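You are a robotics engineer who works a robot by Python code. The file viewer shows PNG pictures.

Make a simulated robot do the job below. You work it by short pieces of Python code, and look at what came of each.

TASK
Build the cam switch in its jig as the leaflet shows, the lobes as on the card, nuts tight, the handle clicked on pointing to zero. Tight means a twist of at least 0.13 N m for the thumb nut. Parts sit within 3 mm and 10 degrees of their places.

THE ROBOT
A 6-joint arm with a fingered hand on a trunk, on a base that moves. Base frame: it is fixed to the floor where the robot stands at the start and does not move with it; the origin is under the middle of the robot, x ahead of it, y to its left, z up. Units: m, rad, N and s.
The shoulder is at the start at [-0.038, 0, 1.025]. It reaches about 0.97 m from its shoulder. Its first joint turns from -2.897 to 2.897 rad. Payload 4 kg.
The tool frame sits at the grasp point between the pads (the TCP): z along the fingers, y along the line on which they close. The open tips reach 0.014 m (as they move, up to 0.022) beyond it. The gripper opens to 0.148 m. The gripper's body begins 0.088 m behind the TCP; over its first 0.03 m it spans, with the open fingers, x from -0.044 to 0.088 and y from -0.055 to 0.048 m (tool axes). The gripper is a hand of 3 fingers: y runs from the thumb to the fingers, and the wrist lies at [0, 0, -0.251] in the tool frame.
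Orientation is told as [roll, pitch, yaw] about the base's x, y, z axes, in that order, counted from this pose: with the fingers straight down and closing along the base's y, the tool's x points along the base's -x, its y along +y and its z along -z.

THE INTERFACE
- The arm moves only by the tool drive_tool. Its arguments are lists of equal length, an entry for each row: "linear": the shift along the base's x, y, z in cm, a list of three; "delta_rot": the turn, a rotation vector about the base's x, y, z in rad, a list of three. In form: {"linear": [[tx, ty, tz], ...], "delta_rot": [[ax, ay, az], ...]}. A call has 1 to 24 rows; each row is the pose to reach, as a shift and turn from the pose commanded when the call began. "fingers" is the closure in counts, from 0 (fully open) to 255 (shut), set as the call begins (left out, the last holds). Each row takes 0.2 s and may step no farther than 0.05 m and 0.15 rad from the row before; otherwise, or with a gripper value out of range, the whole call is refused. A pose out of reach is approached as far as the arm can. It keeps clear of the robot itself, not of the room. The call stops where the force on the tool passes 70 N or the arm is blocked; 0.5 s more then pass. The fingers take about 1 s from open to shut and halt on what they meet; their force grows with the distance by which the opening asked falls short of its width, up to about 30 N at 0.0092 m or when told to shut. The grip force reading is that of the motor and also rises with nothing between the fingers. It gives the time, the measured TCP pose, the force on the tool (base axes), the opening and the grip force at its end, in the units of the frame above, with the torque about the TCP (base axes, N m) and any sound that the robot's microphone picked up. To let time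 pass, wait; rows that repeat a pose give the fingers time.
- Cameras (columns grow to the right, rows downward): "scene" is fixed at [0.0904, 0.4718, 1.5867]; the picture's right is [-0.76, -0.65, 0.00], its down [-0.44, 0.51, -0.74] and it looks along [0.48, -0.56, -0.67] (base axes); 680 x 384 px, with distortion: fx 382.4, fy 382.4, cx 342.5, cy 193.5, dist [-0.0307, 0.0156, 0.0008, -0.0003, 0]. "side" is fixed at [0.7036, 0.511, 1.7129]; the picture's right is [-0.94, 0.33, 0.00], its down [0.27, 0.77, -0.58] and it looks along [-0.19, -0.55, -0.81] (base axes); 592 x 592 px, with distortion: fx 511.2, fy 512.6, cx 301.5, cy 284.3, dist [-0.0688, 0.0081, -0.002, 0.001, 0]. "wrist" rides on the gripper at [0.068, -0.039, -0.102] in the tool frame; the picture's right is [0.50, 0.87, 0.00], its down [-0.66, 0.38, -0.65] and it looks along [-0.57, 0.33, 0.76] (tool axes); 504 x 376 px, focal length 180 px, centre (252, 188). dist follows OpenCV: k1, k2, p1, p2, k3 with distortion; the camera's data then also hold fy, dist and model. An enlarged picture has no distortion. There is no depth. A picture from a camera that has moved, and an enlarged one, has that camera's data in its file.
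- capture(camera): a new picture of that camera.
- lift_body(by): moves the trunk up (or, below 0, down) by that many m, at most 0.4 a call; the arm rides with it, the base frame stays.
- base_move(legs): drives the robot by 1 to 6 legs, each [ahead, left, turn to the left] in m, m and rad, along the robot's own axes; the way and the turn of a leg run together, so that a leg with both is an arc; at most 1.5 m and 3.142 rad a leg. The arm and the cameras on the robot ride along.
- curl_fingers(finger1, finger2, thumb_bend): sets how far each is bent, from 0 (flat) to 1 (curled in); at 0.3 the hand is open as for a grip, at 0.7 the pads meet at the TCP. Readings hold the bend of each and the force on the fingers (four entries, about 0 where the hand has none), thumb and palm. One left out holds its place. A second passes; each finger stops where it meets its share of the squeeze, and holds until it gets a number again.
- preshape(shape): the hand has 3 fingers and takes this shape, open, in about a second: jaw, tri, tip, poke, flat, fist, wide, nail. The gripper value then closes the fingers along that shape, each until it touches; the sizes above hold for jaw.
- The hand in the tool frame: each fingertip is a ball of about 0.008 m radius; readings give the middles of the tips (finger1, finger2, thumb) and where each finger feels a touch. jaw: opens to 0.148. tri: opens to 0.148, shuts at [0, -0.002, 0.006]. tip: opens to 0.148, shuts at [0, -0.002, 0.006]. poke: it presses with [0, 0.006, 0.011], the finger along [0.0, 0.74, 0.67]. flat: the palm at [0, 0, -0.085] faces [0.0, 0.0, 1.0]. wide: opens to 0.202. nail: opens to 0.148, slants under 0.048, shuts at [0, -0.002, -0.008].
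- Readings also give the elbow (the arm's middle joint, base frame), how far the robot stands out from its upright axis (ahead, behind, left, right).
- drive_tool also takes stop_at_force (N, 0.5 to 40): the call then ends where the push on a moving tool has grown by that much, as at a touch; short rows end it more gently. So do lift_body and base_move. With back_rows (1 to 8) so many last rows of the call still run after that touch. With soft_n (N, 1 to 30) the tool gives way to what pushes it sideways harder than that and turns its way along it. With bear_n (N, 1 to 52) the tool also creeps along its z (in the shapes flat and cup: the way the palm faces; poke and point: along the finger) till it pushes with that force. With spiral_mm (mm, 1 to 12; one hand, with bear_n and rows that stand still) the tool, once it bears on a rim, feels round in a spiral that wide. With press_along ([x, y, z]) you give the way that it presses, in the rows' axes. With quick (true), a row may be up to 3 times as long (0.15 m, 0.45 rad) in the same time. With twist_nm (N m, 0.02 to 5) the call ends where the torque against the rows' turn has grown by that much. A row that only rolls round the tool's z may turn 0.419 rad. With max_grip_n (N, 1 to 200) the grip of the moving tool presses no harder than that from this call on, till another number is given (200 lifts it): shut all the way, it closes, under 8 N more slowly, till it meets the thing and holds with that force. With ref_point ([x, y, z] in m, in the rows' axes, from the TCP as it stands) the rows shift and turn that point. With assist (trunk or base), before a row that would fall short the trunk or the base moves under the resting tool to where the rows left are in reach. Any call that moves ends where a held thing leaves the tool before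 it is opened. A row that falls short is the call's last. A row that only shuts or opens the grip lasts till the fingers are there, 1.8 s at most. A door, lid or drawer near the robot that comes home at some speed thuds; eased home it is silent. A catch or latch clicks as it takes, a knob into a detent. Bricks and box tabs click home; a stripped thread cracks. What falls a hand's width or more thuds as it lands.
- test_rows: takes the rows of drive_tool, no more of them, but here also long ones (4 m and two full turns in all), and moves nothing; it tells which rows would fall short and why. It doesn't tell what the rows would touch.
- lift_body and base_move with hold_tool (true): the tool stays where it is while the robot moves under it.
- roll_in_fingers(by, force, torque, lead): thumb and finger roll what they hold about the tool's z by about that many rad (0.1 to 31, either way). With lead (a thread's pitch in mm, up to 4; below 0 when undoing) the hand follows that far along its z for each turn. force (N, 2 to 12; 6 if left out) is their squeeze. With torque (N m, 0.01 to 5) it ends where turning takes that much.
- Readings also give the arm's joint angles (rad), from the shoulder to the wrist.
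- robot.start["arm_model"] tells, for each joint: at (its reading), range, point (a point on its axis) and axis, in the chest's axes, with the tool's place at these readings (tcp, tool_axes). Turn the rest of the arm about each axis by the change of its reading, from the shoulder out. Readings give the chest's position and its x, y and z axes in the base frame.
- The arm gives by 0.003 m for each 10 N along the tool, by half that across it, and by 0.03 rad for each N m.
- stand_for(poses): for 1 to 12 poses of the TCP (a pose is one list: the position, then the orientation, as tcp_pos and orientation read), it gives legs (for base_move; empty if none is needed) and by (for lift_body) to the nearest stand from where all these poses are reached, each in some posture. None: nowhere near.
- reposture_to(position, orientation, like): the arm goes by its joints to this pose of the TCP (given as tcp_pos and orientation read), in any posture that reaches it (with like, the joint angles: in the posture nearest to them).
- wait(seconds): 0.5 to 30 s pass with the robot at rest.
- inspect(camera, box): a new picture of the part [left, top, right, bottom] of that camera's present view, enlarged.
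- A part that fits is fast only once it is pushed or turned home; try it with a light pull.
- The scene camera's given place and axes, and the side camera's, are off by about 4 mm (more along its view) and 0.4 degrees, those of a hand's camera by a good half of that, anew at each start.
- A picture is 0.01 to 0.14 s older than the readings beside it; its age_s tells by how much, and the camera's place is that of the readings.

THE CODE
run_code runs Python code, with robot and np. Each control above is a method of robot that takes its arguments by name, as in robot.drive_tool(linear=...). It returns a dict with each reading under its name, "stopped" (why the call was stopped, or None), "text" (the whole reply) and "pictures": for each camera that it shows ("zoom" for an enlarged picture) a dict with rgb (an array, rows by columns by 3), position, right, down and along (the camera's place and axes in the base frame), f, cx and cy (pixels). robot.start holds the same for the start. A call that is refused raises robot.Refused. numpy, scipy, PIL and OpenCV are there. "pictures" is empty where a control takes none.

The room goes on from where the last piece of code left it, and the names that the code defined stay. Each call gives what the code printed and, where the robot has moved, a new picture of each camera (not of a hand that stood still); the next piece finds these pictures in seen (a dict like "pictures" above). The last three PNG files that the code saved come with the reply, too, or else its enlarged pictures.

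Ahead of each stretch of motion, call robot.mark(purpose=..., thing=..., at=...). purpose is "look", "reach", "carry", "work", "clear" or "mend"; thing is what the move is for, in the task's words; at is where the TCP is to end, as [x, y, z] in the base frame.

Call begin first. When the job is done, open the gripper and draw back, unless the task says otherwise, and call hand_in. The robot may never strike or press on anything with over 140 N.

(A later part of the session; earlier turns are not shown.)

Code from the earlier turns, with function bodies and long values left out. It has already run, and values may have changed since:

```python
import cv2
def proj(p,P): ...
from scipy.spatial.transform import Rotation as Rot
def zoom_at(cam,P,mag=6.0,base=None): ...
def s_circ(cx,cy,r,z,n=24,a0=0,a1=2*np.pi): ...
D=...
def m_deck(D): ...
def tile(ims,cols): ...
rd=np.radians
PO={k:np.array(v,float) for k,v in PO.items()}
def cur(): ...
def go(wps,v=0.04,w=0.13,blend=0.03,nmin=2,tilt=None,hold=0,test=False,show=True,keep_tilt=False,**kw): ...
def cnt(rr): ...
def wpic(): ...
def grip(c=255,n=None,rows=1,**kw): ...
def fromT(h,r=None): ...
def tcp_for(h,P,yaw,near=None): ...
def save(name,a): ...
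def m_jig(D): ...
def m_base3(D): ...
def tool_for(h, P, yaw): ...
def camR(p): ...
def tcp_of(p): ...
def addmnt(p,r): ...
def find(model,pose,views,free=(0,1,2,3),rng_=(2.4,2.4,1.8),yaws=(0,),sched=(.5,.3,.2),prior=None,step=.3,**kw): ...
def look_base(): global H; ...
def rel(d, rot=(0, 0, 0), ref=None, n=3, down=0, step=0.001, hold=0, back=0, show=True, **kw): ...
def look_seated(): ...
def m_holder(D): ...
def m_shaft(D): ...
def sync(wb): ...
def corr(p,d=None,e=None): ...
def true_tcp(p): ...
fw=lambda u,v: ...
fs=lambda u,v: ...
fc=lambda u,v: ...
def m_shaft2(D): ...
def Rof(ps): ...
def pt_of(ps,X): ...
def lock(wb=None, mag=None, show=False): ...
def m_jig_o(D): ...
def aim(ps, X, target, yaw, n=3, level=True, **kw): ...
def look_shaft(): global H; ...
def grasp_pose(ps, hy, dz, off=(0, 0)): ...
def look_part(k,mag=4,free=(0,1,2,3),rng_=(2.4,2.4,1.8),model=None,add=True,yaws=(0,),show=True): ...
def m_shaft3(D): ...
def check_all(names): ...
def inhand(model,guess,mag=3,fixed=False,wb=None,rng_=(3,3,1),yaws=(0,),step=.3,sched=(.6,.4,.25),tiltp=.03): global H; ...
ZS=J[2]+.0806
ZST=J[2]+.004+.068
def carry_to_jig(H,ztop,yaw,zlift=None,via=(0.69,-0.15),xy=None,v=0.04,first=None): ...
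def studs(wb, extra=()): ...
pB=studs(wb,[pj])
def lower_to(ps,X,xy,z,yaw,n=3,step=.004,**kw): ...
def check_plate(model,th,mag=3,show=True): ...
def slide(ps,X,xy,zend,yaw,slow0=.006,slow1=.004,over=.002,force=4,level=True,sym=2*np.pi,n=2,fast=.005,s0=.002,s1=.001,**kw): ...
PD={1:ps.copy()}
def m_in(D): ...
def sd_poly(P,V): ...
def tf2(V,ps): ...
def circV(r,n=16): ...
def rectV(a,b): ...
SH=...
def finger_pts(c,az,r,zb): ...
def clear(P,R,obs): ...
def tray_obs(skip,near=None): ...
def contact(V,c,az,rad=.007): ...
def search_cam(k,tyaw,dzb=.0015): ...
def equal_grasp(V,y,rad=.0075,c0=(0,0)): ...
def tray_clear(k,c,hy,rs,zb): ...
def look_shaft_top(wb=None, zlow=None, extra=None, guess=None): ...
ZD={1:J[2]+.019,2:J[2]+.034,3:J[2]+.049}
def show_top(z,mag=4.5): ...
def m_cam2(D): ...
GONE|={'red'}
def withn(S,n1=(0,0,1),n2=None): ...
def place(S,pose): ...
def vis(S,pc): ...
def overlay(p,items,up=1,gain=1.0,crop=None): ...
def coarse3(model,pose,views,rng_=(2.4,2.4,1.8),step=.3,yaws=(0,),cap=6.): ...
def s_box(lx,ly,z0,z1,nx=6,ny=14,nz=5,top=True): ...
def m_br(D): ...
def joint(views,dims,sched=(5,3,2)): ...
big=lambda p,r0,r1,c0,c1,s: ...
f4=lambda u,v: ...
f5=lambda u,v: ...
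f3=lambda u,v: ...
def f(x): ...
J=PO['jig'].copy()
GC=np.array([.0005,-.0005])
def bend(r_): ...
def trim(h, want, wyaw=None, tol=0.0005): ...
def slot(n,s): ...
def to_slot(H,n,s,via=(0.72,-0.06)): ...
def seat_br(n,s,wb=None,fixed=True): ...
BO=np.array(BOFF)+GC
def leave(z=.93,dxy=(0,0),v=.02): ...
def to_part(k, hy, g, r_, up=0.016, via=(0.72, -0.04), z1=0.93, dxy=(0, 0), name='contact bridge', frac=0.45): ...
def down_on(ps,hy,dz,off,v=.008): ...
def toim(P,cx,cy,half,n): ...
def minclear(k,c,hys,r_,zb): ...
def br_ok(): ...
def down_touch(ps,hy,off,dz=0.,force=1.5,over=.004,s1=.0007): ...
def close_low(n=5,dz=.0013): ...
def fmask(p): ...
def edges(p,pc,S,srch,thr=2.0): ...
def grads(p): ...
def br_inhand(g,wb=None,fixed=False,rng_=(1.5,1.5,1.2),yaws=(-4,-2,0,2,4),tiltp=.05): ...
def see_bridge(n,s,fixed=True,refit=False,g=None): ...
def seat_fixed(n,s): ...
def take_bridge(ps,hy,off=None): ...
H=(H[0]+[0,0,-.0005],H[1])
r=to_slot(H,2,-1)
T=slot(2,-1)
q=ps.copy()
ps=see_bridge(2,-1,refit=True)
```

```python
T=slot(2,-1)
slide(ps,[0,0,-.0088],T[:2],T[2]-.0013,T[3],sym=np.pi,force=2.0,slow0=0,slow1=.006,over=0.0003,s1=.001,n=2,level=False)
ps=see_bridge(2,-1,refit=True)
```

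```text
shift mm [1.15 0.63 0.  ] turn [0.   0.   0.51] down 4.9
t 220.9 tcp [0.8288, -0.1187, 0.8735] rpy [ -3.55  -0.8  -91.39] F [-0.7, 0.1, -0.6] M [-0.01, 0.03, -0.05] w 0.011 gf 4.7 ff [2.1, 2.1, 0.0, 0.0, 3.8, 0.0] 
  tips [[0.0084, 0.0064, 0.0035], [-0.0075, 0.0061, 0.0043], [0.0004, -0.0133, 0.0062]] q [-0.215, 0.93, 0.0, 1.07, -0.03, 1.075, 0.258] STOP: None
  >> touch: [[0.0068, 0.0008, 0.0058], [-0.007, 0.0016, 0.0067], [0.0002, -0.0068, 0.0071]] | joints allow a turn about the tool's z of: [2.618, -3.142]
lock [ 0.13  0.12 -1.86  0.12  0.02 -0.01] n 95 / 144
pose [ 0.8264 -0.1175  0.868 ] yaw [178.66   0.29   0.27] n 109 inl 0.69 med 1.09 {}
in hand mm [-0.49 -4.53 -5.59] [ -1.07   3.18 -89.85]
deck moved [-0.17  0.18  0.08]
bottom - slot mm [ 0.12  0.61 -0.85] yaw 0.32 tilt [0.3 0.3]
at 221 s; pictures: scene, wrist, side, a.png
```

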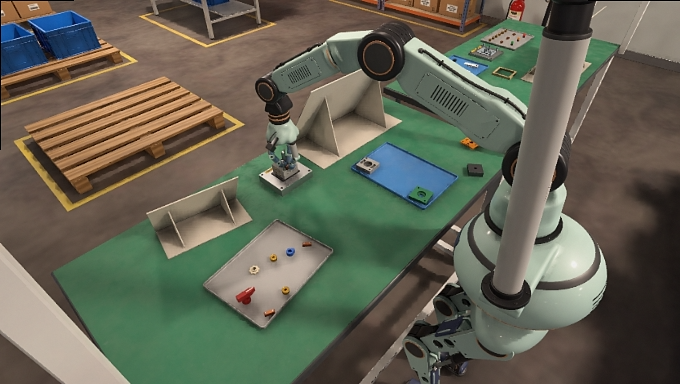

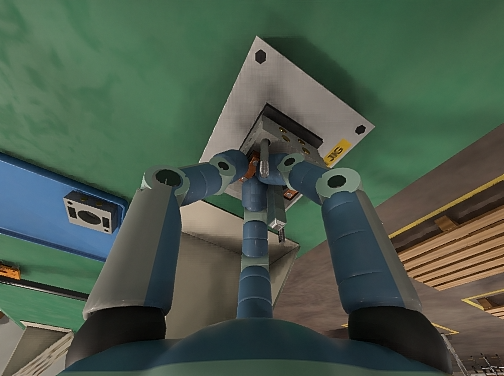

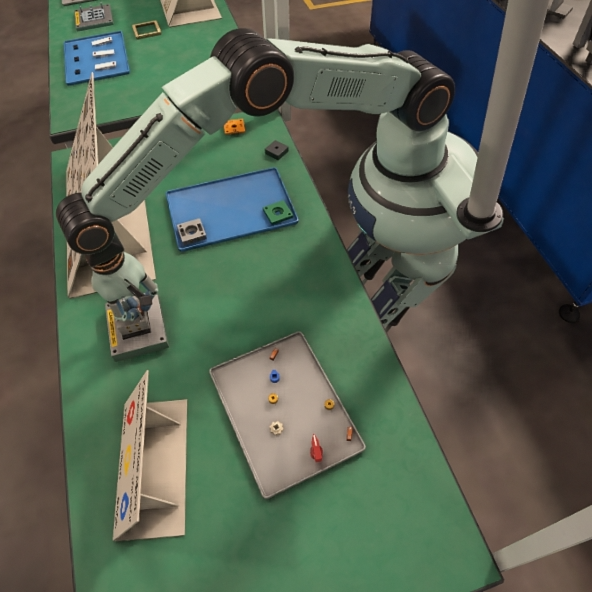

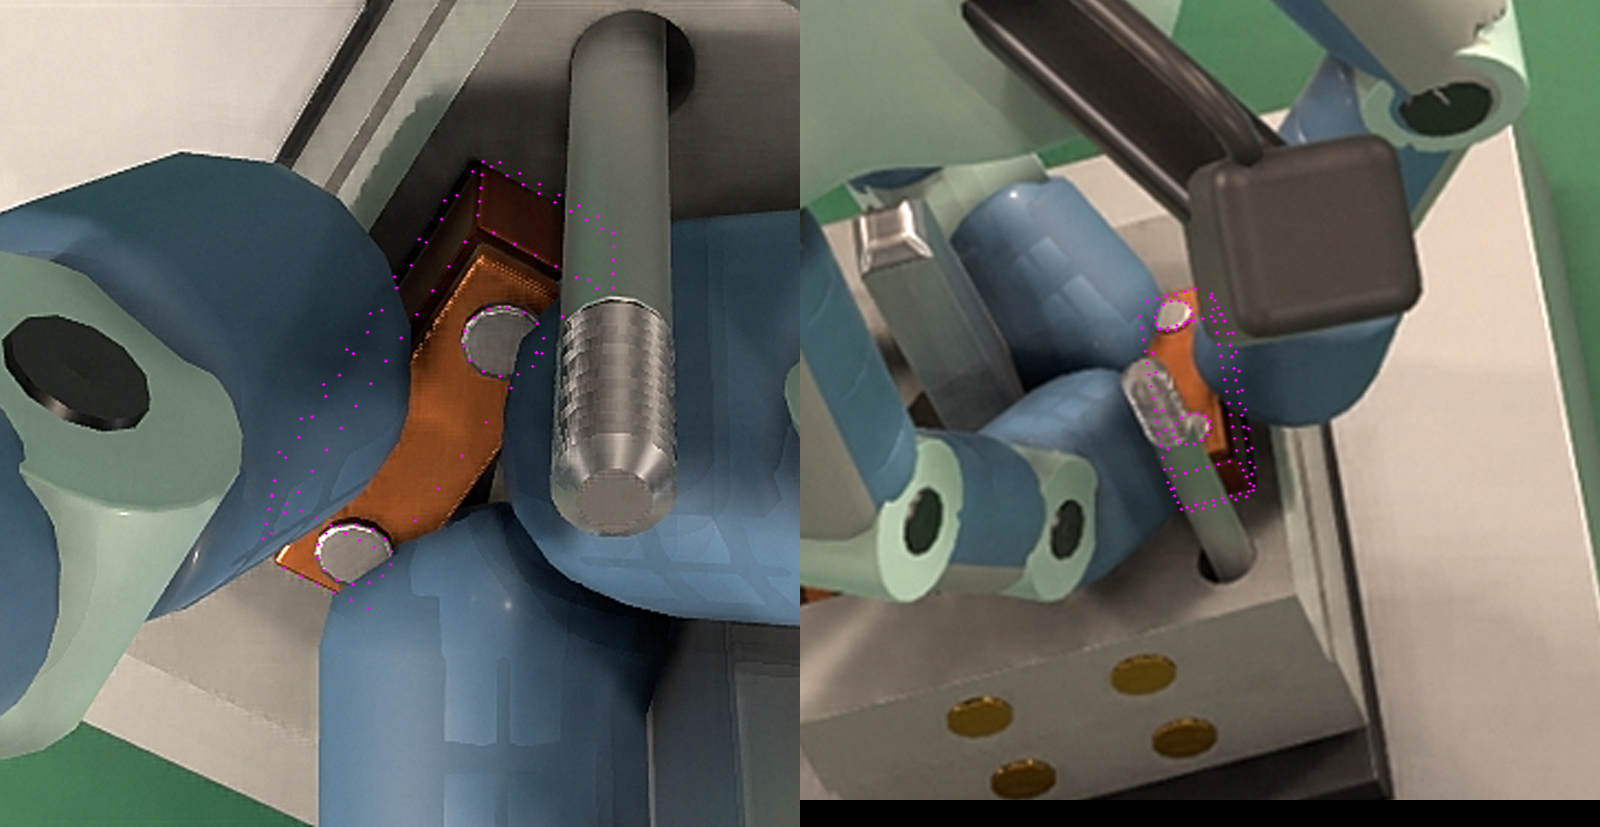

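```python
robot.mark(purpose='clear',thing='contact bridge in the back slot',at=[0.828,-0.118,0.93])
grip(cnt(0.0175))
wb,pj=lock()
save('a.png',tile(seat_br(2,-1,wb),2))
check_all(['deckA','green'])
A=PO['deckA']
own=lambda k,g,hy,r_:[round(clear(*finger_pts(g[:2],a,r_,g[2]-.006),[('d',tf2(SH[k],PO[k]),PO[k][2],False)])[0]*1e3,1) for a in (hy+rd(150),hy+rd(30),hy-rd(90))]
for q in (0,90,180,270):
    hy=A[3]+rd(q)
    for s in (0,.012,.02):
        for dz in (-.001,0.001,.003):
            g=grasp_pose(A,hy,dz,(0,s));print(q,s,dz,[float(a) for a,b in tray_clear('deckA',g[:2],hy,[.045]*3,g[2]-.006)],end=' | ')
        print()
```

```text
t 222.0 tcp [0.8301, -0.1178, 0.8752] rpy [ -3.5  -0.8 -91.5] F [-0.4, -0.3, 4.4] M [0.01, -0.02, 0.02] w 0.0201 gf 0.0 ff [2.6, 1.4, 0.1, 0.0, 0.0, 0.0] 
  tips [[0.0154, 0.0091, 0.0048], [-0.0153, 0.0084, 0.0055], [0.0001, -0.0175, 0.006]] q [-0.215, 0.927, 0.0, 1.072, -0.03, 1.075, 0.258] STOP: None
  >> mean force: [-0.35, -0.13, 1.85] | touch: [[0.0122, 0.009, 0.0153], [-0.0134, 0.01, 0.0148], -] | joints allow a turn about the tool's z of: [2.618, -3.142]
lock [-0.32 -0.27 -0.74 -0.02  0.1   0.02] n 94 / 144
bridge - seat mm [-0.43  0.08  0.58] yaw 0.1
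deckA [ 0.  -0.1] -0.1 match 1.00 | green [-0.1  0.1] 0.0 match 0.99 | 
0 0 -0.001 [12.8, -0.6, 25.2] | 0 0 0.001 [12.0, -2.6, 24.7] | 0 0 0.003 [11.4, -4.6, 24.3] | 
0 0.012 -0.001 [24.0, -0.6, 24.4] | 0 0.012 0.001 [23.4, -2.6, 23.9] | 0 0.012 0.003 [22.7, -4.6, 23.6] | 
0 0.02 -0.001 [31.6, -0.6, 24.0] | 0 0.02 0.001 [30.9, -2.6, 23.4] | 0 0.02 0.003 [30.3, -4.6, 23.0] | 
90 0 -0.001 [48.1, -0.2, 1.5] | 90 0 0.001 [47.8, -2.0, -0.1] | 90 0 0.003 [47.6, -3.9, -1.5] | 
90 0.012 -0.001 [36.3, -0.3, 10.8] | 90 0.012 0.001 [36.0, -2.3, 9.9] | 90 0.012 0.003 [35.7, -4.2, 9.3] | 
90 0.02 -0.001 [28.6, -0.4, 18.1] | 90 0.02 0.001 [28.1, -2.4, 17.5] | 90 0.02 0.003 [27.8, -4.3, 17.0] | 
180 0 -0.001 [-0.4, 57.5, -0.4] | 180 0 0.001 [-2.4, 57.3, -2.3] | 180 0 0.003 [-4.3, 57.1, -4.2] | 
180 0.012 -0.001 [-0.5, 45.7, 6.9] | 180 0.012 0.001 [-2.5, 45.4, 5.8] | 180 0.012 0.003 [-4.5, 45.1, 5.0] | 
180 0.02 -0.001 [-0.6, 37.8, 13.9] | 180 0.02 0.001 [-2.6, 37.5, 13.2] | 180 0.02 0.003 [-4.6, 37.2, 12.6] | 
270 0 -0.001 [-0.6, 4.7, 35.2] | 270 0 0.001 [-2.6, 3.5, 34.8] | 270 0 0.003 [-4.6, 2.5, 34.5] | 
270 0.012 -0.001 [-0.6, 15.1, 35.9] | 270 0.012 0.001 [-2.6, 14.3, 35.5] | 270 0.012 0.003 [-4.5, 13.5, 35.2] | 
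270 0.02 -0.001 [-0.5, 22.4, 36.3] | 270 0.02 0.001 [-2.5, 21.6, 36.0] | 270 0.02 0.003 [-4.4, 20.8, 35.7] |
at 222 s; pictures: scene, wrist, side, a.png
```

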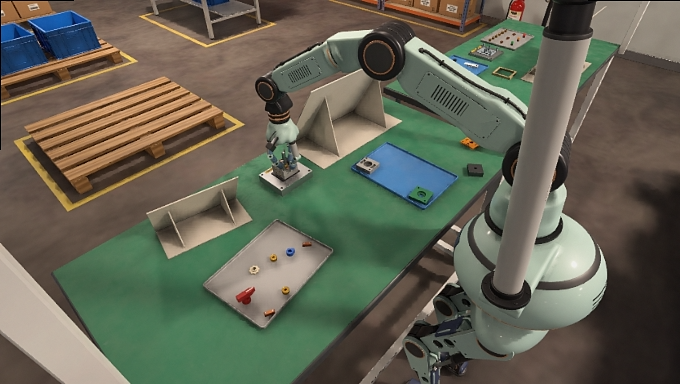

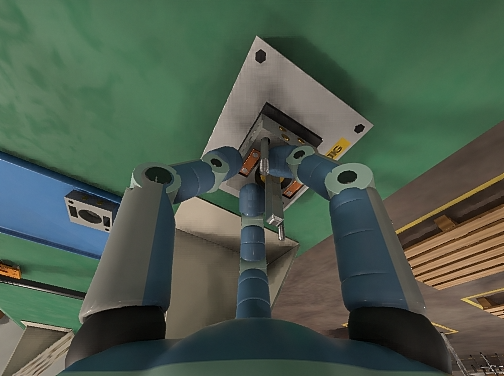

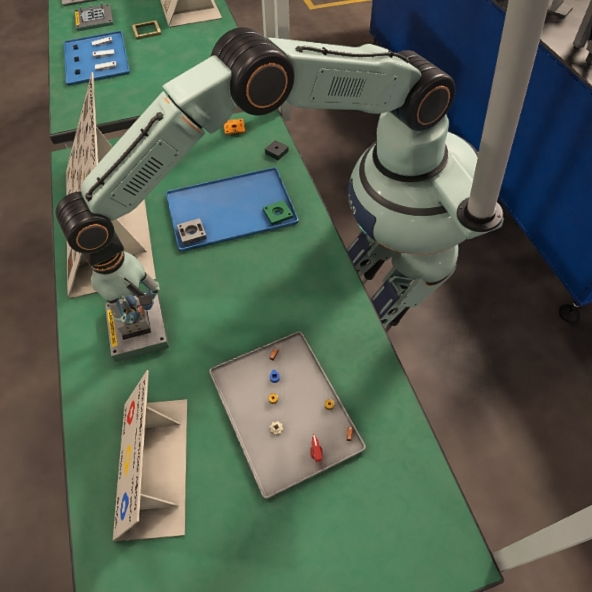

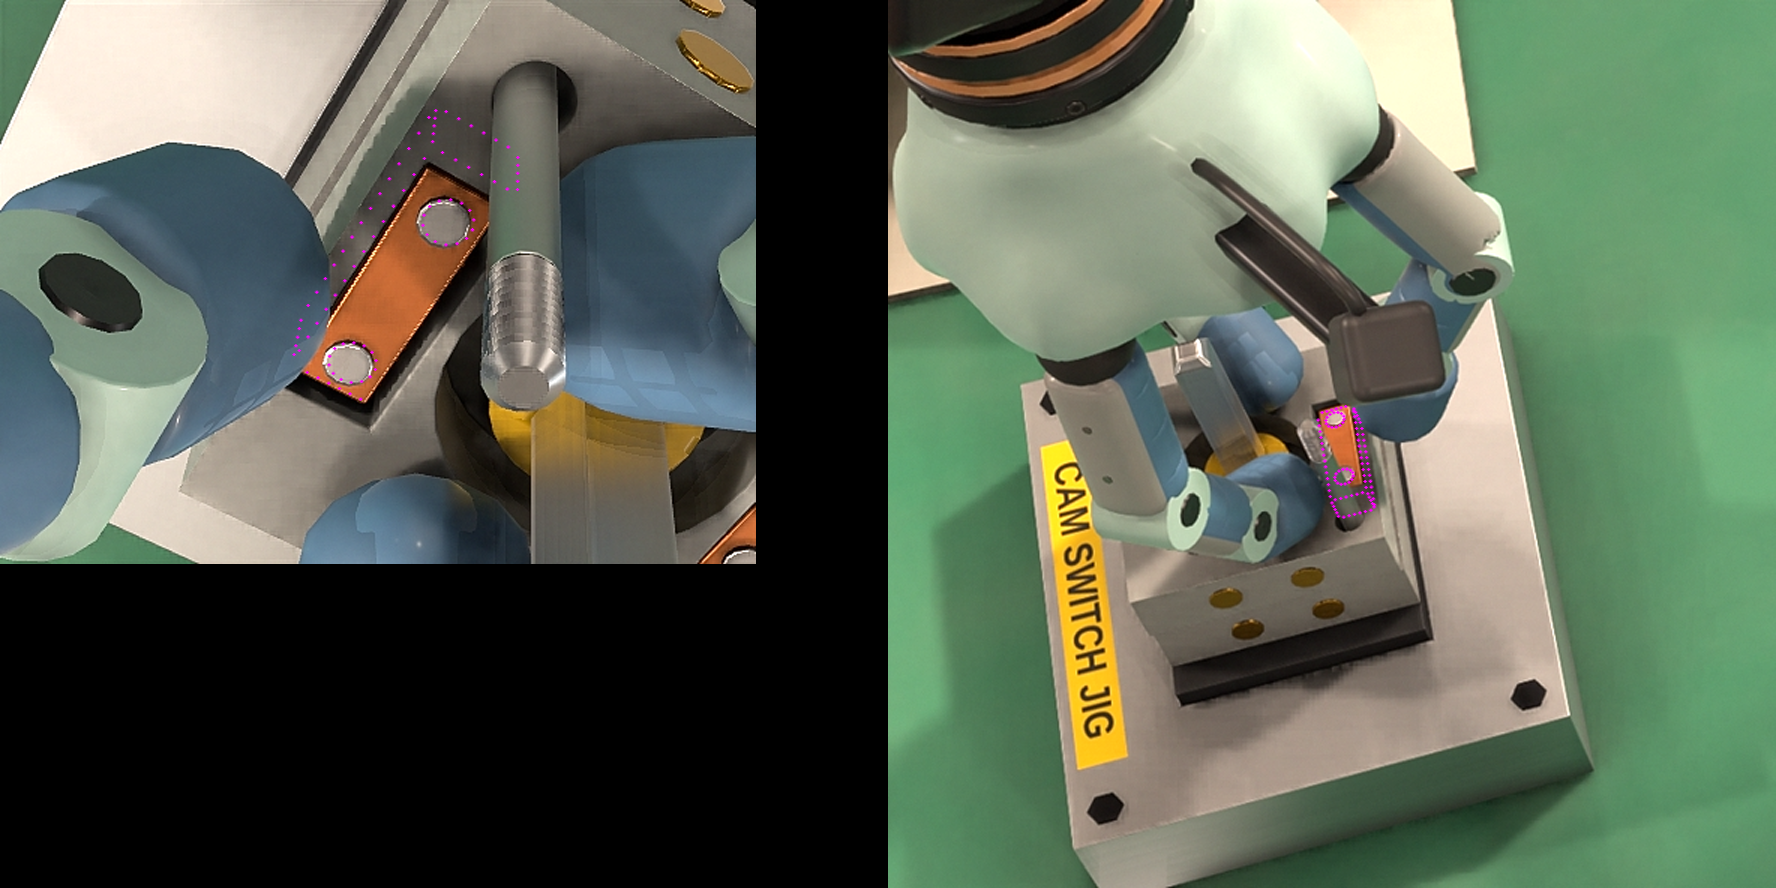

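```python
offA=np.array([0,.0205])+GC
hy=A[3]-np.pi/2;g=grasp_pose(A,hy,-.002,offA)
to_part('deckA',hy,g,.0455,up=.014,via=(0.70,-0.13),dxy=(-.0012,-.0003),name='third deck',frac=.5)
ps,v=look_part('deckA',2.0)
```

```text
t 225.9 tcp [0.6636, -0.333, 0.8406] rpy [ -0.34   0.11 -87.43] F [-0.3, -0.3, 0.0] M [-0.01, -0.02, 0.0] w 0.0747 gf 0.0 ff [0.0, 0.1, 0.0, 0.0, 0.0, 0.1] 
  tips [[0.0402, 0.0228, 0.0057], [-0.0389, 0.0233, 0.0055], [-0.0007, -0.0453, 0.0063]] q [0.168, 0.592, 0.0, 1.937, 0.047, 0.487, -0.25] STOP: None
  >> joints allow a turn about the tool's z of: [3.142, -2.793]
pose [ 0.6833 -0.3328  0.8189] yaw [2.1] n 171 inl 0.99 med 0.23 {}
deckA seen - stored mm [-0.04 -0.01 -0.12] tcp(pic) [ 0.6656 -0.3334  0.8407]
at 226 s; pictures: scene, wrist, side, a.png
```

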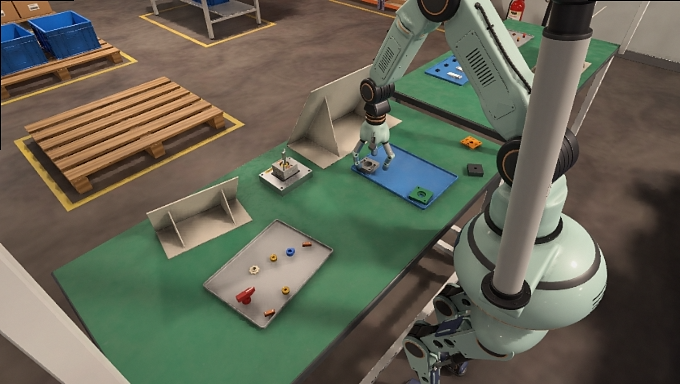

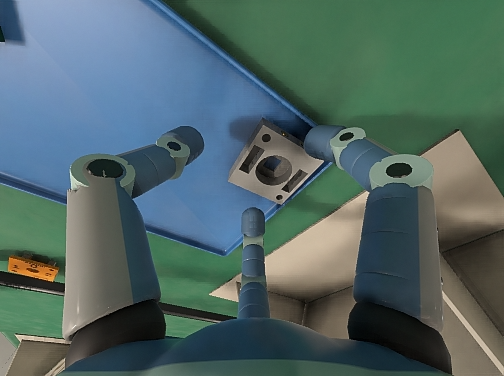

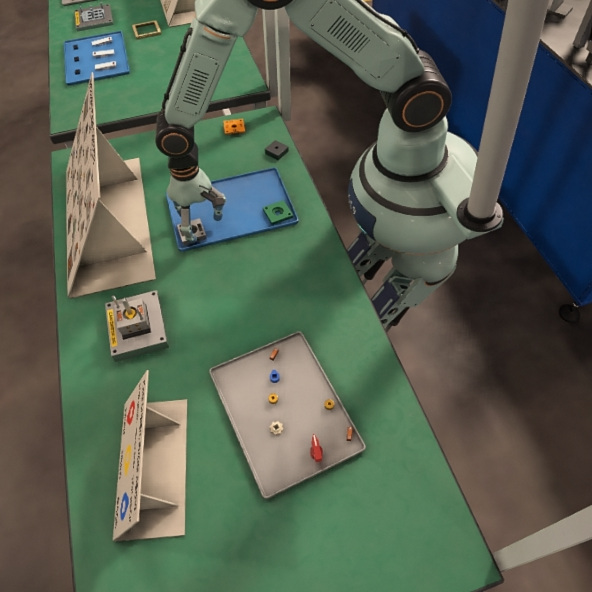

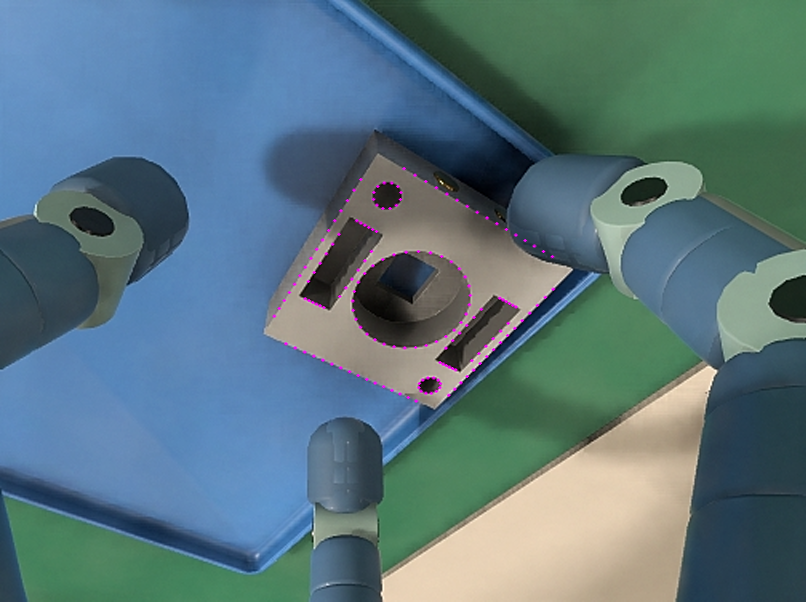

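```python
hy=ps[3]-np.pi/2;g=grasp_pose(ps,hy,-.0028,offA);p,o=cur()
u=Rot.from_euler('z',hy).apply([1,0,0]);print(u)
def W(g,d,dz): return [g[0]+u[0]*d,g[1]+u[1]*d,g[2]-dz,g[3]]
go([[g[0],g[1],g[2]+.007,hy],g,W(g,.006,.0005),W(g,.015,.003)],v=.005,blend=[.002,.002,.002],stop_at_force=6)
wb=wpic();sync(wb)
g0=ps.copy();g0[:3]+=u*.0115
p2,vs=inhand(m_deck,g0,2.0,wb=wb,rng_=(3.6,3.6,1.2),yaws=np.arange(-8,9,2),step=.4,sched=(1,.6,.4,.25))
save('a.png',overlay(vs[0],[place(m_deck(D),p2)],1.6,1.3))
```

```text
[ 0.03656918 -0.99933112  0.        ]
t 227.8 tcp [0.6633, -0.3476, 0.8239] rpy [ 4.000e-01  6.000e-02 -8.795e+01] F [0.0, -0.3, -0.8] M [0.0, 0.0, 0.01] w 0.0751 gf 0.0 ff [0.1, 0.1, 0.0, 0.0, 0.0, 0.0] 
  tips [[0.0402, 0.0228, 0.0057], [-0.0389, 0.0233, 0.0055], [-0.0007, -0.0453, 0.0063]] q [0.199, 0.627, 0.0, 1.941, 0.066, 0.436, -0.29] STOP: None
  >> joints allow a turn about the tool's z of: [3.316, -2.618]
pose [ 0.6828 -0.3448  0.8198] yaw [ 0.49 -0.08 -0.17] n 174 inl 1.0 med 0.28 {}
in hand mm [-3.3  19.43 -5.75] [-0.11  0.35 88.42]
at 228 s; pictures: scene, wrist, side, a.png
```

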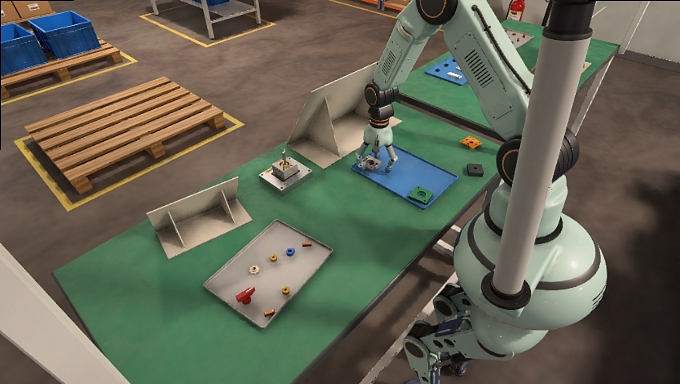

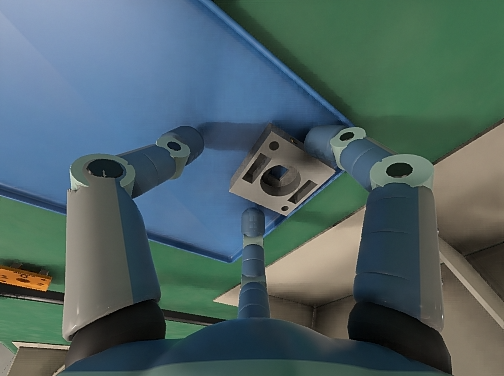

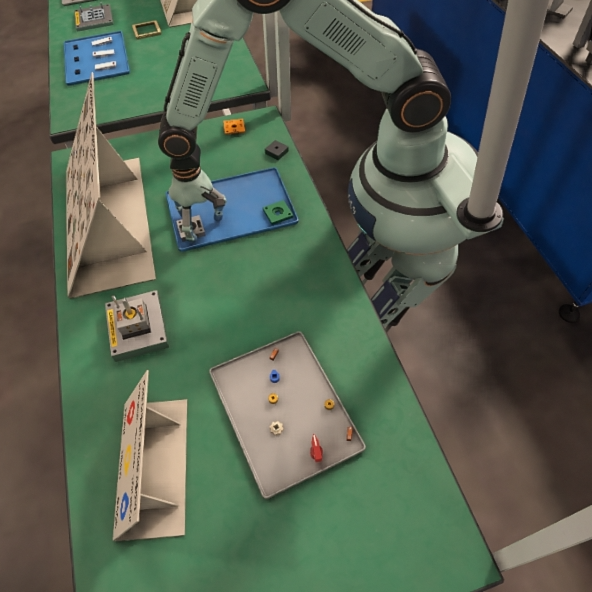

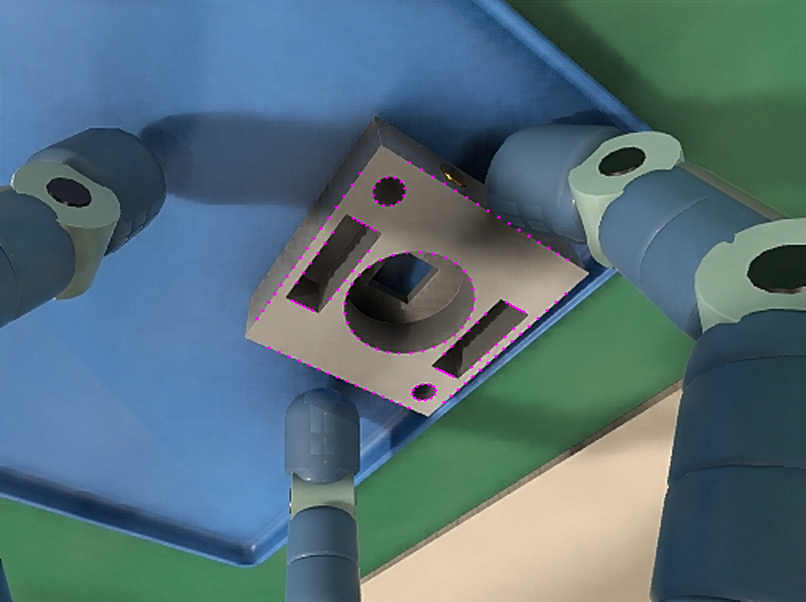

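```python
PO['deckA'][[0,1,3]]=p2[[0,1,3]]
hy=p2[3]-np.pi/2;g=grasp_pose(p2,hy,.003,np.array([-.0008,.0135])+GC)
print(tray_clear('deckA',g[:2],hy,[.0462,.0453,.0453],.816))
go([g],v=.005,nmin=2,show=False)
grip(255,12)
wb=wpic();sync(wb)
p2,vs=inhand(m_deck,p2,2.0,wb=wb,rng_=(3.6,3.6,1.8),yaws=(-2,0,2),step=.4,sched=(1,.6,.4,.25))
save('a.png',overlay(vs[0],[place(m_deck(D),p2)],1.6,1.3))
```

```text
[(np.float64(3.4), 'brim'), (np.float64(15.7), 'brim'), (np.float64(45.8), 'brim')]
t 230.8 tcp [0.6684, -0.3439, 0.8212] rpy [ -0.17  -0.11 -89.78] F [0.9, 0.5, 0.3] M [0.02, 0.04, 0.04] w 0.0426 gf 12.1 ff [7.7, 7.8, 0.0, 0.0, 7.4, 0.1] 
  tips [[0.0327, 0.0179, 0.006], [-0.0343, 0.0198, 0.0062], [-0.001, -0.0184, 0.0047]] q [0.187, 0.642, 0.0, 1.913, 0.052, 0.459, -0.232] STOP: None
  >> mean force: [-0.01, 0.08, -0.01] | touch: [[0.0283, 0.0179, 0.006], [-0.0281, 0.0189, 0.0061], [0.0003, -0.0115, 0.0048]] | joints allow a turn about the tool's z of: [3.142, -2.793]
pose [ 0.6848 -0.3438  0.8187] yaw [ 0.49 -0.16  0.8 ] n 174 inl 0.98 med 0.31 {}
in hand mm [ 0.83 14.74 -2.53] [-0.14  0.64 90.33]
at 231 s; pictures: scene, wrist, side, a.png
```

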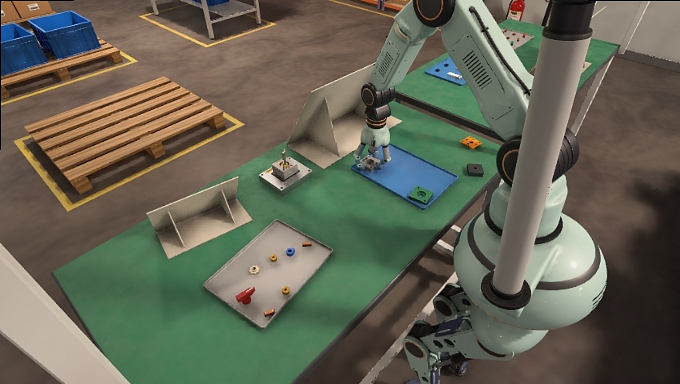

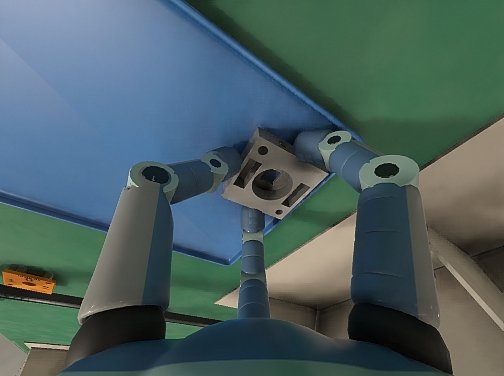

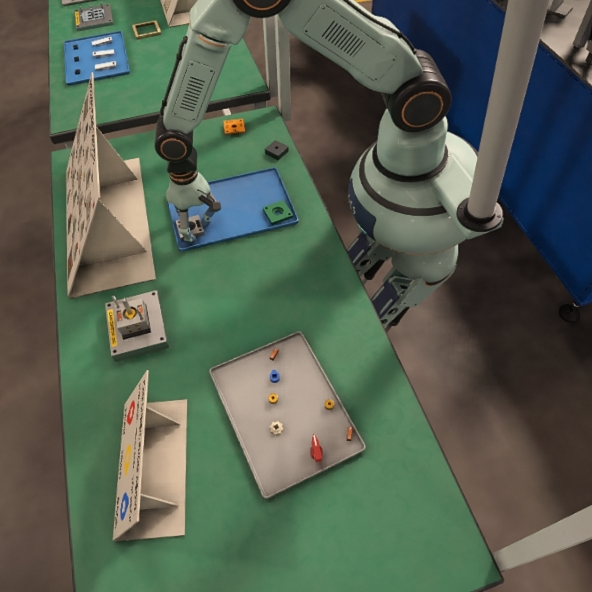

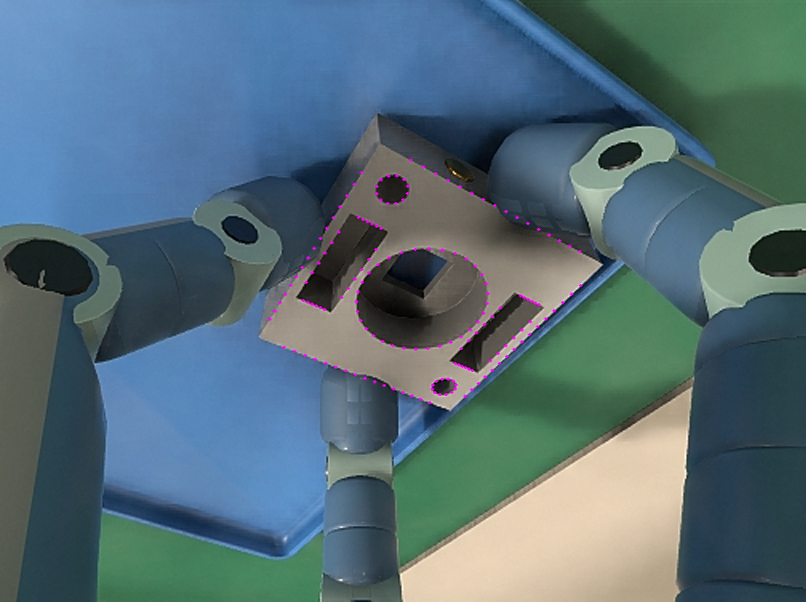

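```python
GONE.add('deckA')
tg=tcp_for(H,[J[0],J[1],ZD[3]],J[3]);robot.mark(purpose='carry',thing='third deck onto the stack',at=[float(x) for x in tg[:3]])
carry_to_jig(H,ZS+.015+.006,J[3],via=(0.675,-0.13))
ps=check_plate(m_deck,.015,mag=2.2)
```

```text
t 233.8 tcp [0.8314, -0.1185, 0.9307] rpy [ -0.11   0.   -91.85] F [-0.8, -0.2, -1.0] M [-0.03, -0.01, -0.03] w 0.0426 gf 12.2 ff [11.8, 11.7, 0.1, 0.1, 6.6, 0.0] 
  tips [[0.0329, 0.0181, 0.0052], [-0.0334, 0.0183, 0.0055], [-0.0001, -0.0173, 0.004]] q [-0.216, 0.803, 0.0, 1.152, -0.031, 1.059, 0.267] STOP: None
  >> touch: [[0.0281, 0.0188, 0.0062], [-0.0271, 0.0195, 0.0057], [0.0008, -0.0114, 0.0052]] | joints allow a turn about the tool's z of: [2.618, -3.142]
lock [ 0.19 -0.89 -0.58 -0.13  0.17  0.37] n 109 / 144
pose [ 0.8481 -0.1204  0.9279] yaw [-2.18  0.33  2.03] n 437 inl 0.92 med 0.52 {}
in hand mm [ 1.09 16.34 -2.41] [3.000e-02 2.010e+00 8.976e+01]
bottom-studs mm [ 1.51 -0.86 15.22] yaw -0.61 top-jig 102.21
at 234 s; pictures: scene, wrist, side, a.png
```

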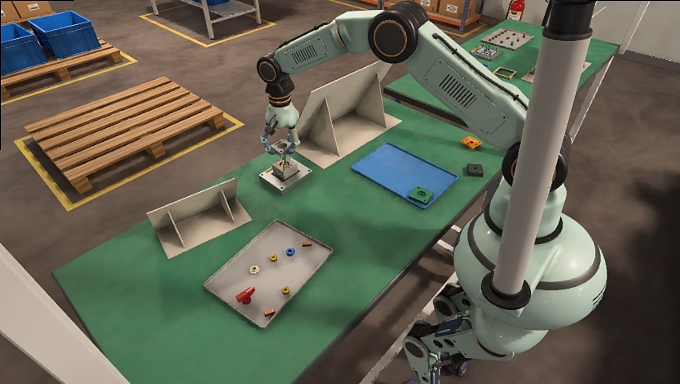

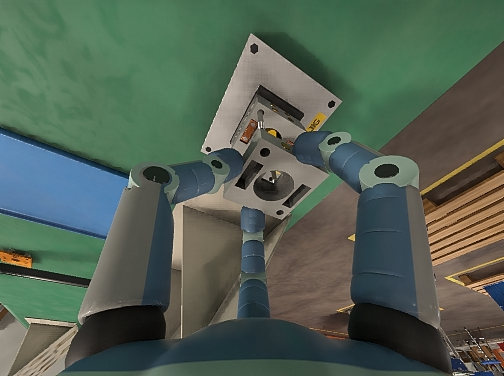

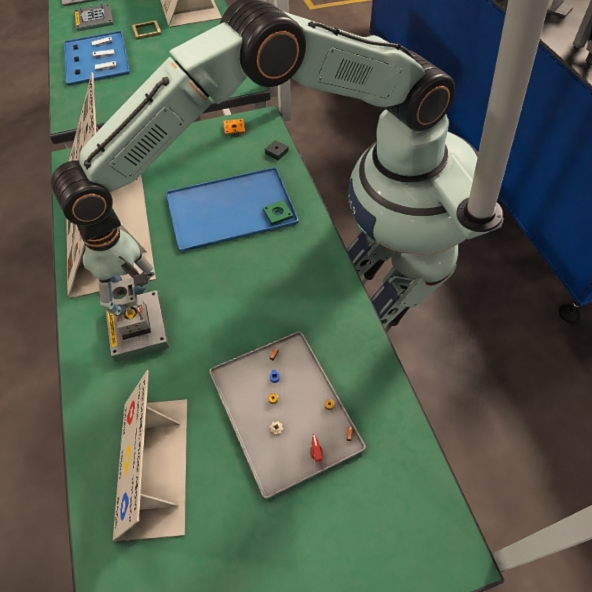

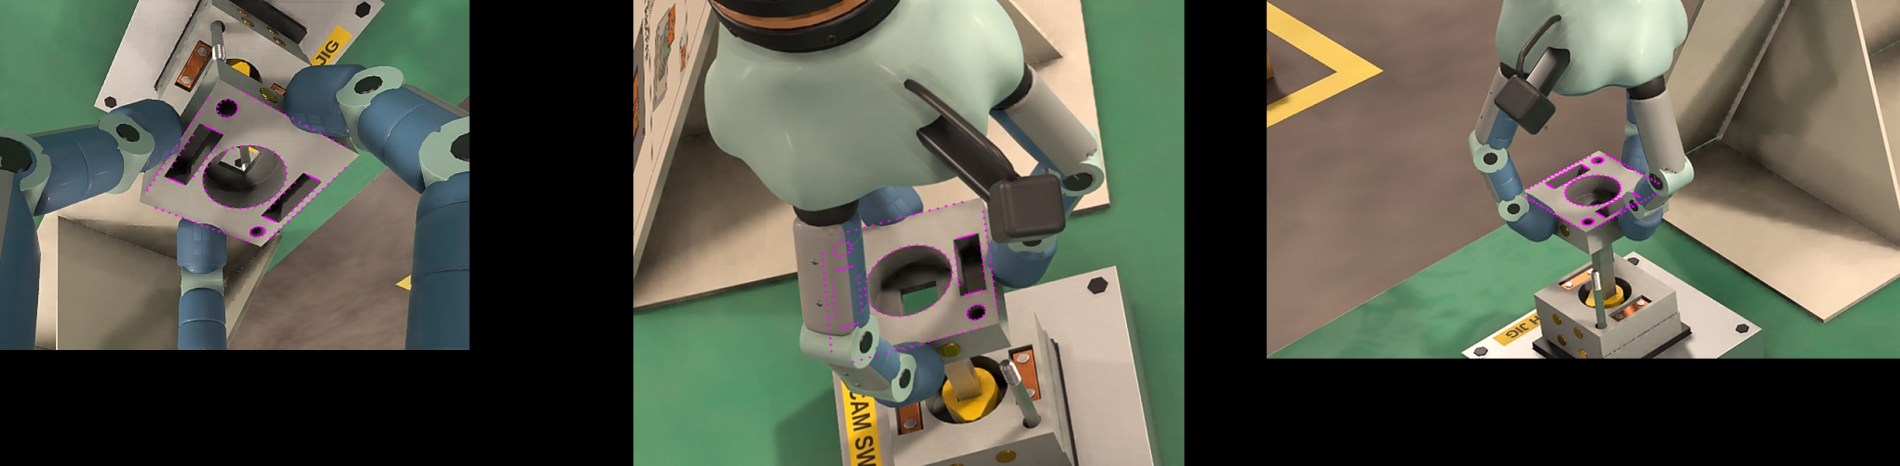

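```python
print(pB,(pB[:2]-J[:2])*1e3,(PD[2][:2]-J[:2])*1e3)
def m_studs(D,zlow=None):
    zl=(ZD[2] if zlow is None else zlow)-ZST;S=[]
    for sx,sy in((1,-1),(-1,1)): S.append(s_circ(sx*.021,sy*.021,.0015,0,10))
    return np.vstack(S)
wb=wpic()
ims=[]
for cam in ('wrist','side','scene'):
    P=pt_of(np.r_[pB[:2],ZST,pB[3],0,0],[-.021,.021,-.008]);v=zoom_at(cam,P,6,wb if cam=='wrist' else None);pc=corr(v)
    im=cv2.resize(np.clip(v['rgb']*1.3,0,255).astype(np.uint8),None,fx=3,fy=3,interpolation=cv2.INTER_CUBIC)
    c=proj(pc,P)[0]*3;vd=P-pc['position'];lat=np.cross(vd,[0,0,1]);lat/=np.linalg.norm(lat)
    for z in np.arange(-.02,.0061,.002):
        for sg in(1,-1):
            q=proj(pc,P+[0,0,z]+sg*.0025*lat)[0]*3;cv2.circle(im,(int(q[0]),int(q[1])),2,(255,0,255),-1)
    for q in proj(pc,place(m_studs(D),np.r_[pB[:2],ZST,pB[3]])[:,:3])*3: cv2.circle(im,(int(q[0]),int(q[1])),2,(0,255,255),-1)
    x0,y0=int(max(c[0]-300,0)),int(max(c[1]-300,0));ims.append(im[y0:y0+600,x0:x0+600])
save('a.png',tile(ims,3))
```

```text
[ 0.84601088 -0.11944458  0.82969478 -0.02734089] [-0.26472008 -0.31510483] [0.9392956  0.46103892]
at 234 s; pictures: a.png
```

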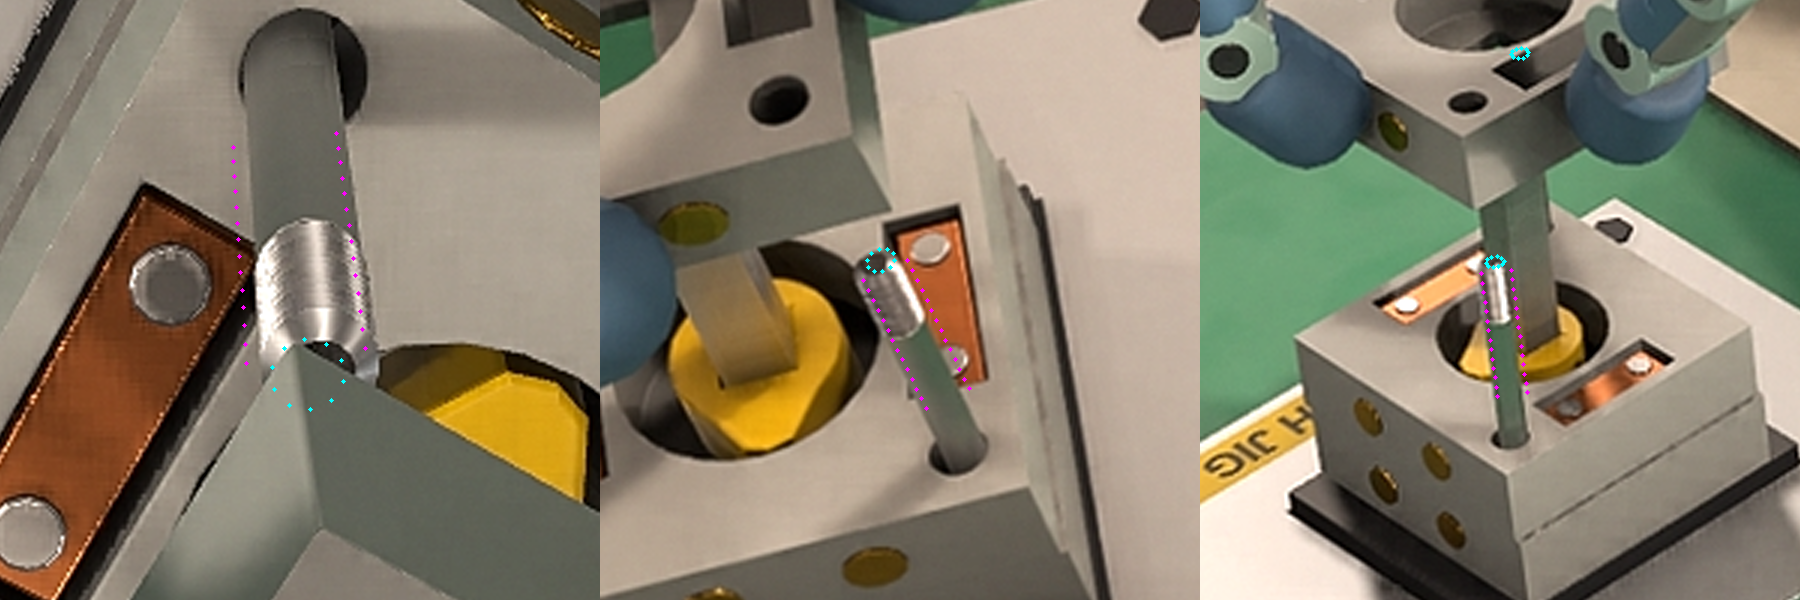

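```python
pB[:2]+=[.00055,.0001]
lower_to(ps,[0,0,-.015],pB[:2],ZST+.002,pB[3],n=2,step=.003,stop_at_force=4)
ps=check_plate(m_deck,.015,mag=2.2)
```

```text
shift mm [-0.96  0.96 -0.5 ] turn deg [-0.32 -2.03  0.61]
t 235.7 tcp [0.8286, -0.1166, 0.9156] rpy [  2.12  -0.23 -91.1 ] F [0.0, 0.7, -0.9] M [-0.04, 0.01, -0.01] w 0.0433 gf 11.7 ff [12.4, 12.3, 0.1, 0.0, 4.7, 0.0] 
  tips [[0.0329, 0.0181, 0.0052], [-0.0344, 0.019, 0.0065], [-0.0001, -0.0173, 0.004]] q [-0.225, 0.791, 0.0, 1.22, -0.052, 0.969, 0.276] STOP: None
  >> touch: [[0.0282, 0.0188, 0.0064], [-0.0274, 0.019, 0.0061], [0.0004, -0.0115, 0.0057]] | joints allow a turn about the tool's z of: [2.618, -3.142]
lock [ 0.87  2.53 -0.92 -6.5  -0.05  0.95] n 98 / 144
pose [ 0.8461 -0.119   0.9155] yaw [-1.34  0.02 -0.29] n 413 inl 0.87 med 0.56 {}
in hand mm [ 1.61 16.24 -2.5 ] [ 0.64  1.87 89.92]
bottom-studs mm [-0.43  0.31  2.81] yaw 0.23 top-jig 89.81
at 236 s; pictures: scene, wrist, side, a.png
```

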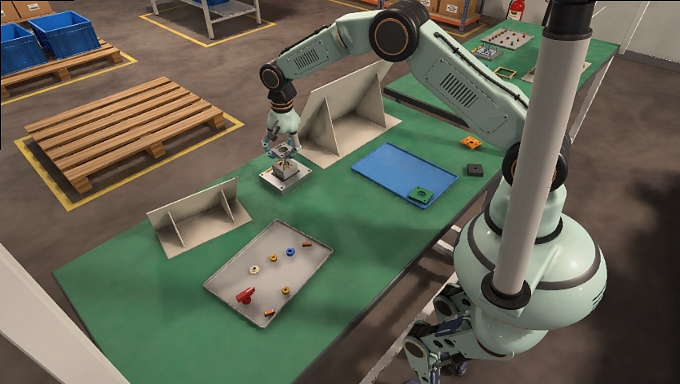

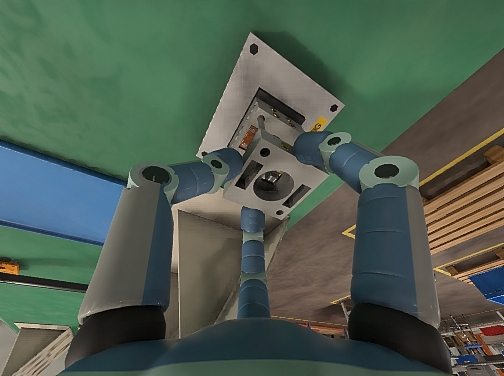

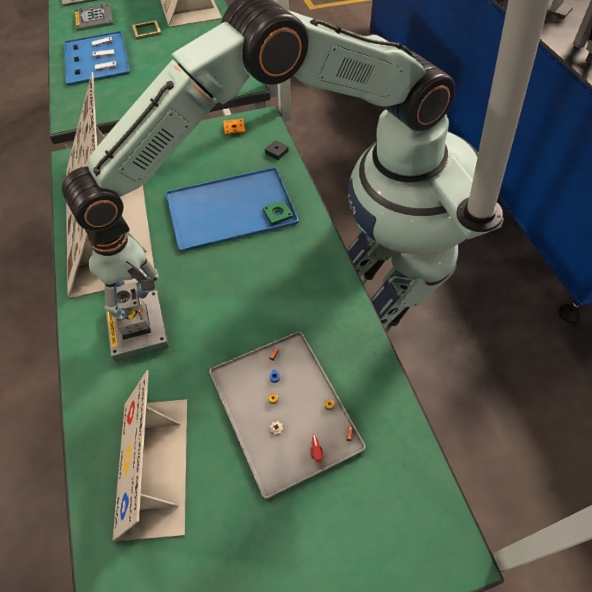

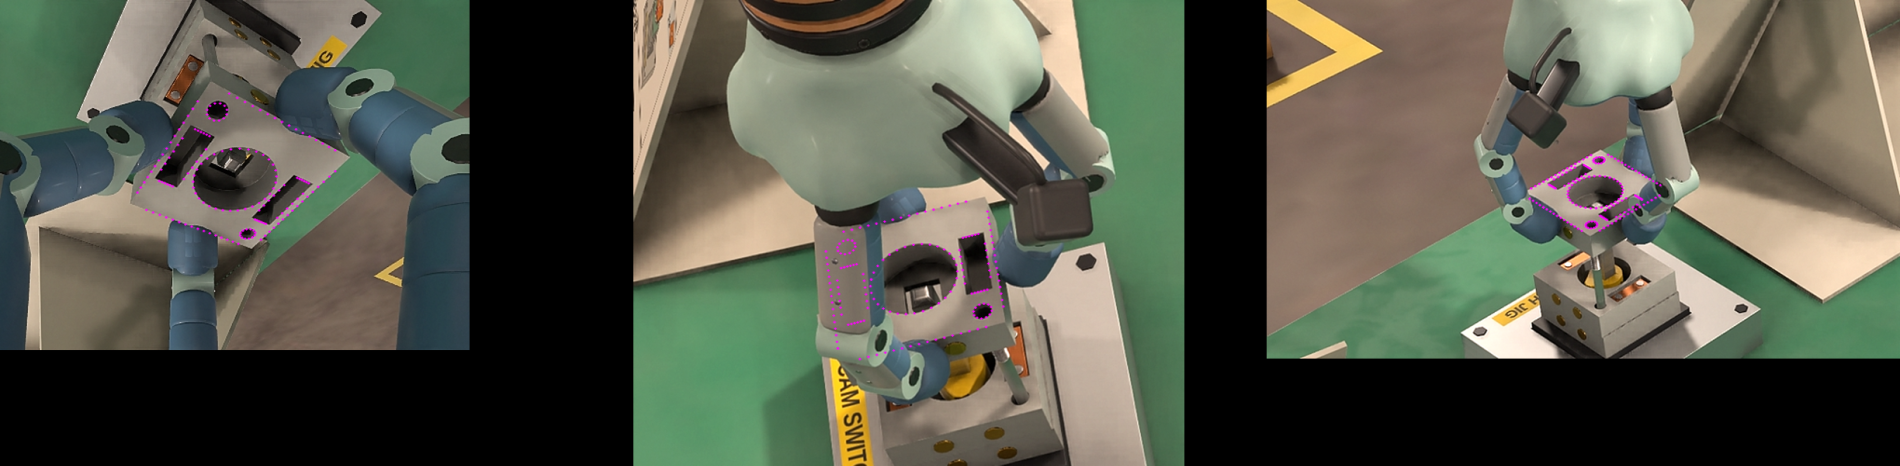

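```python
slide(ps,[0,0,-.015],pB[:2]-[.0002,.0002],ZD[2],pB[3],sym=np.pi,n=1,slow0=.008,slow1=.003,over=.003)
ps=check_plate(m_deck,.015,mag=2.2)
```

```text
shift mm [ 0.23 -0.51  0.  ] turn [-0.02  0.29 -0.23] down 40.8
t 237.9 tcp [0.8294, -0.1182, 0.9035] rpy [  2.12  -0.23 -91.1 ] F [0.2, 0.4, -1.2] M [-0.02, 0.01, 0.03] w 0.0423 gf 12.3 ff [12.5, 12.4, 0.0, 0.0, 3.4, 0.0] 
  tips [[0.0329, 0.0181, 0.0052], [-0.0324, 0.0195, 0.0059], [0.0002, -0.0171, 0.0055]] q [-0.222, 0.81, 0.0, 1.223, -0.054, 0.946, 0.274] STOP: stopped in row 8: the force on the tool changed by as much as was asked; the commanded pose now lies on the row's line, as far along as the tool got
  >> touch: [[0.0285, 0.0196, 0.0062], [-0.0279, 0.0195, 0.0043], [-0.0007, -0.0109, 0.0048]] | joints allow a turn about the tool's z of: [2.618, -3.142] | stopped in row 8: the force on the tool changed by as much as was asked; the commanded pose now lies on the row's line, as far along as the tool got
lock [ 0.88 -0.2  -0.55  0.07  0.06  0.11] n 91 / 144
pose [ 0.8463 -0.1201  0.9012] yaw [-1.69 -0.07 -0.83] n 433 inl 0.93 med 0.31 {}
in hand mm [ 1.04 15.92 -2.16] [ 0.17  1.24 89.56]
bottom-studs mm [ -0.05  -0.77 -11.46] yaw -0.12 top-jig 75.54
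at 238 s; pictures: scene, wrist, side, a.png
```

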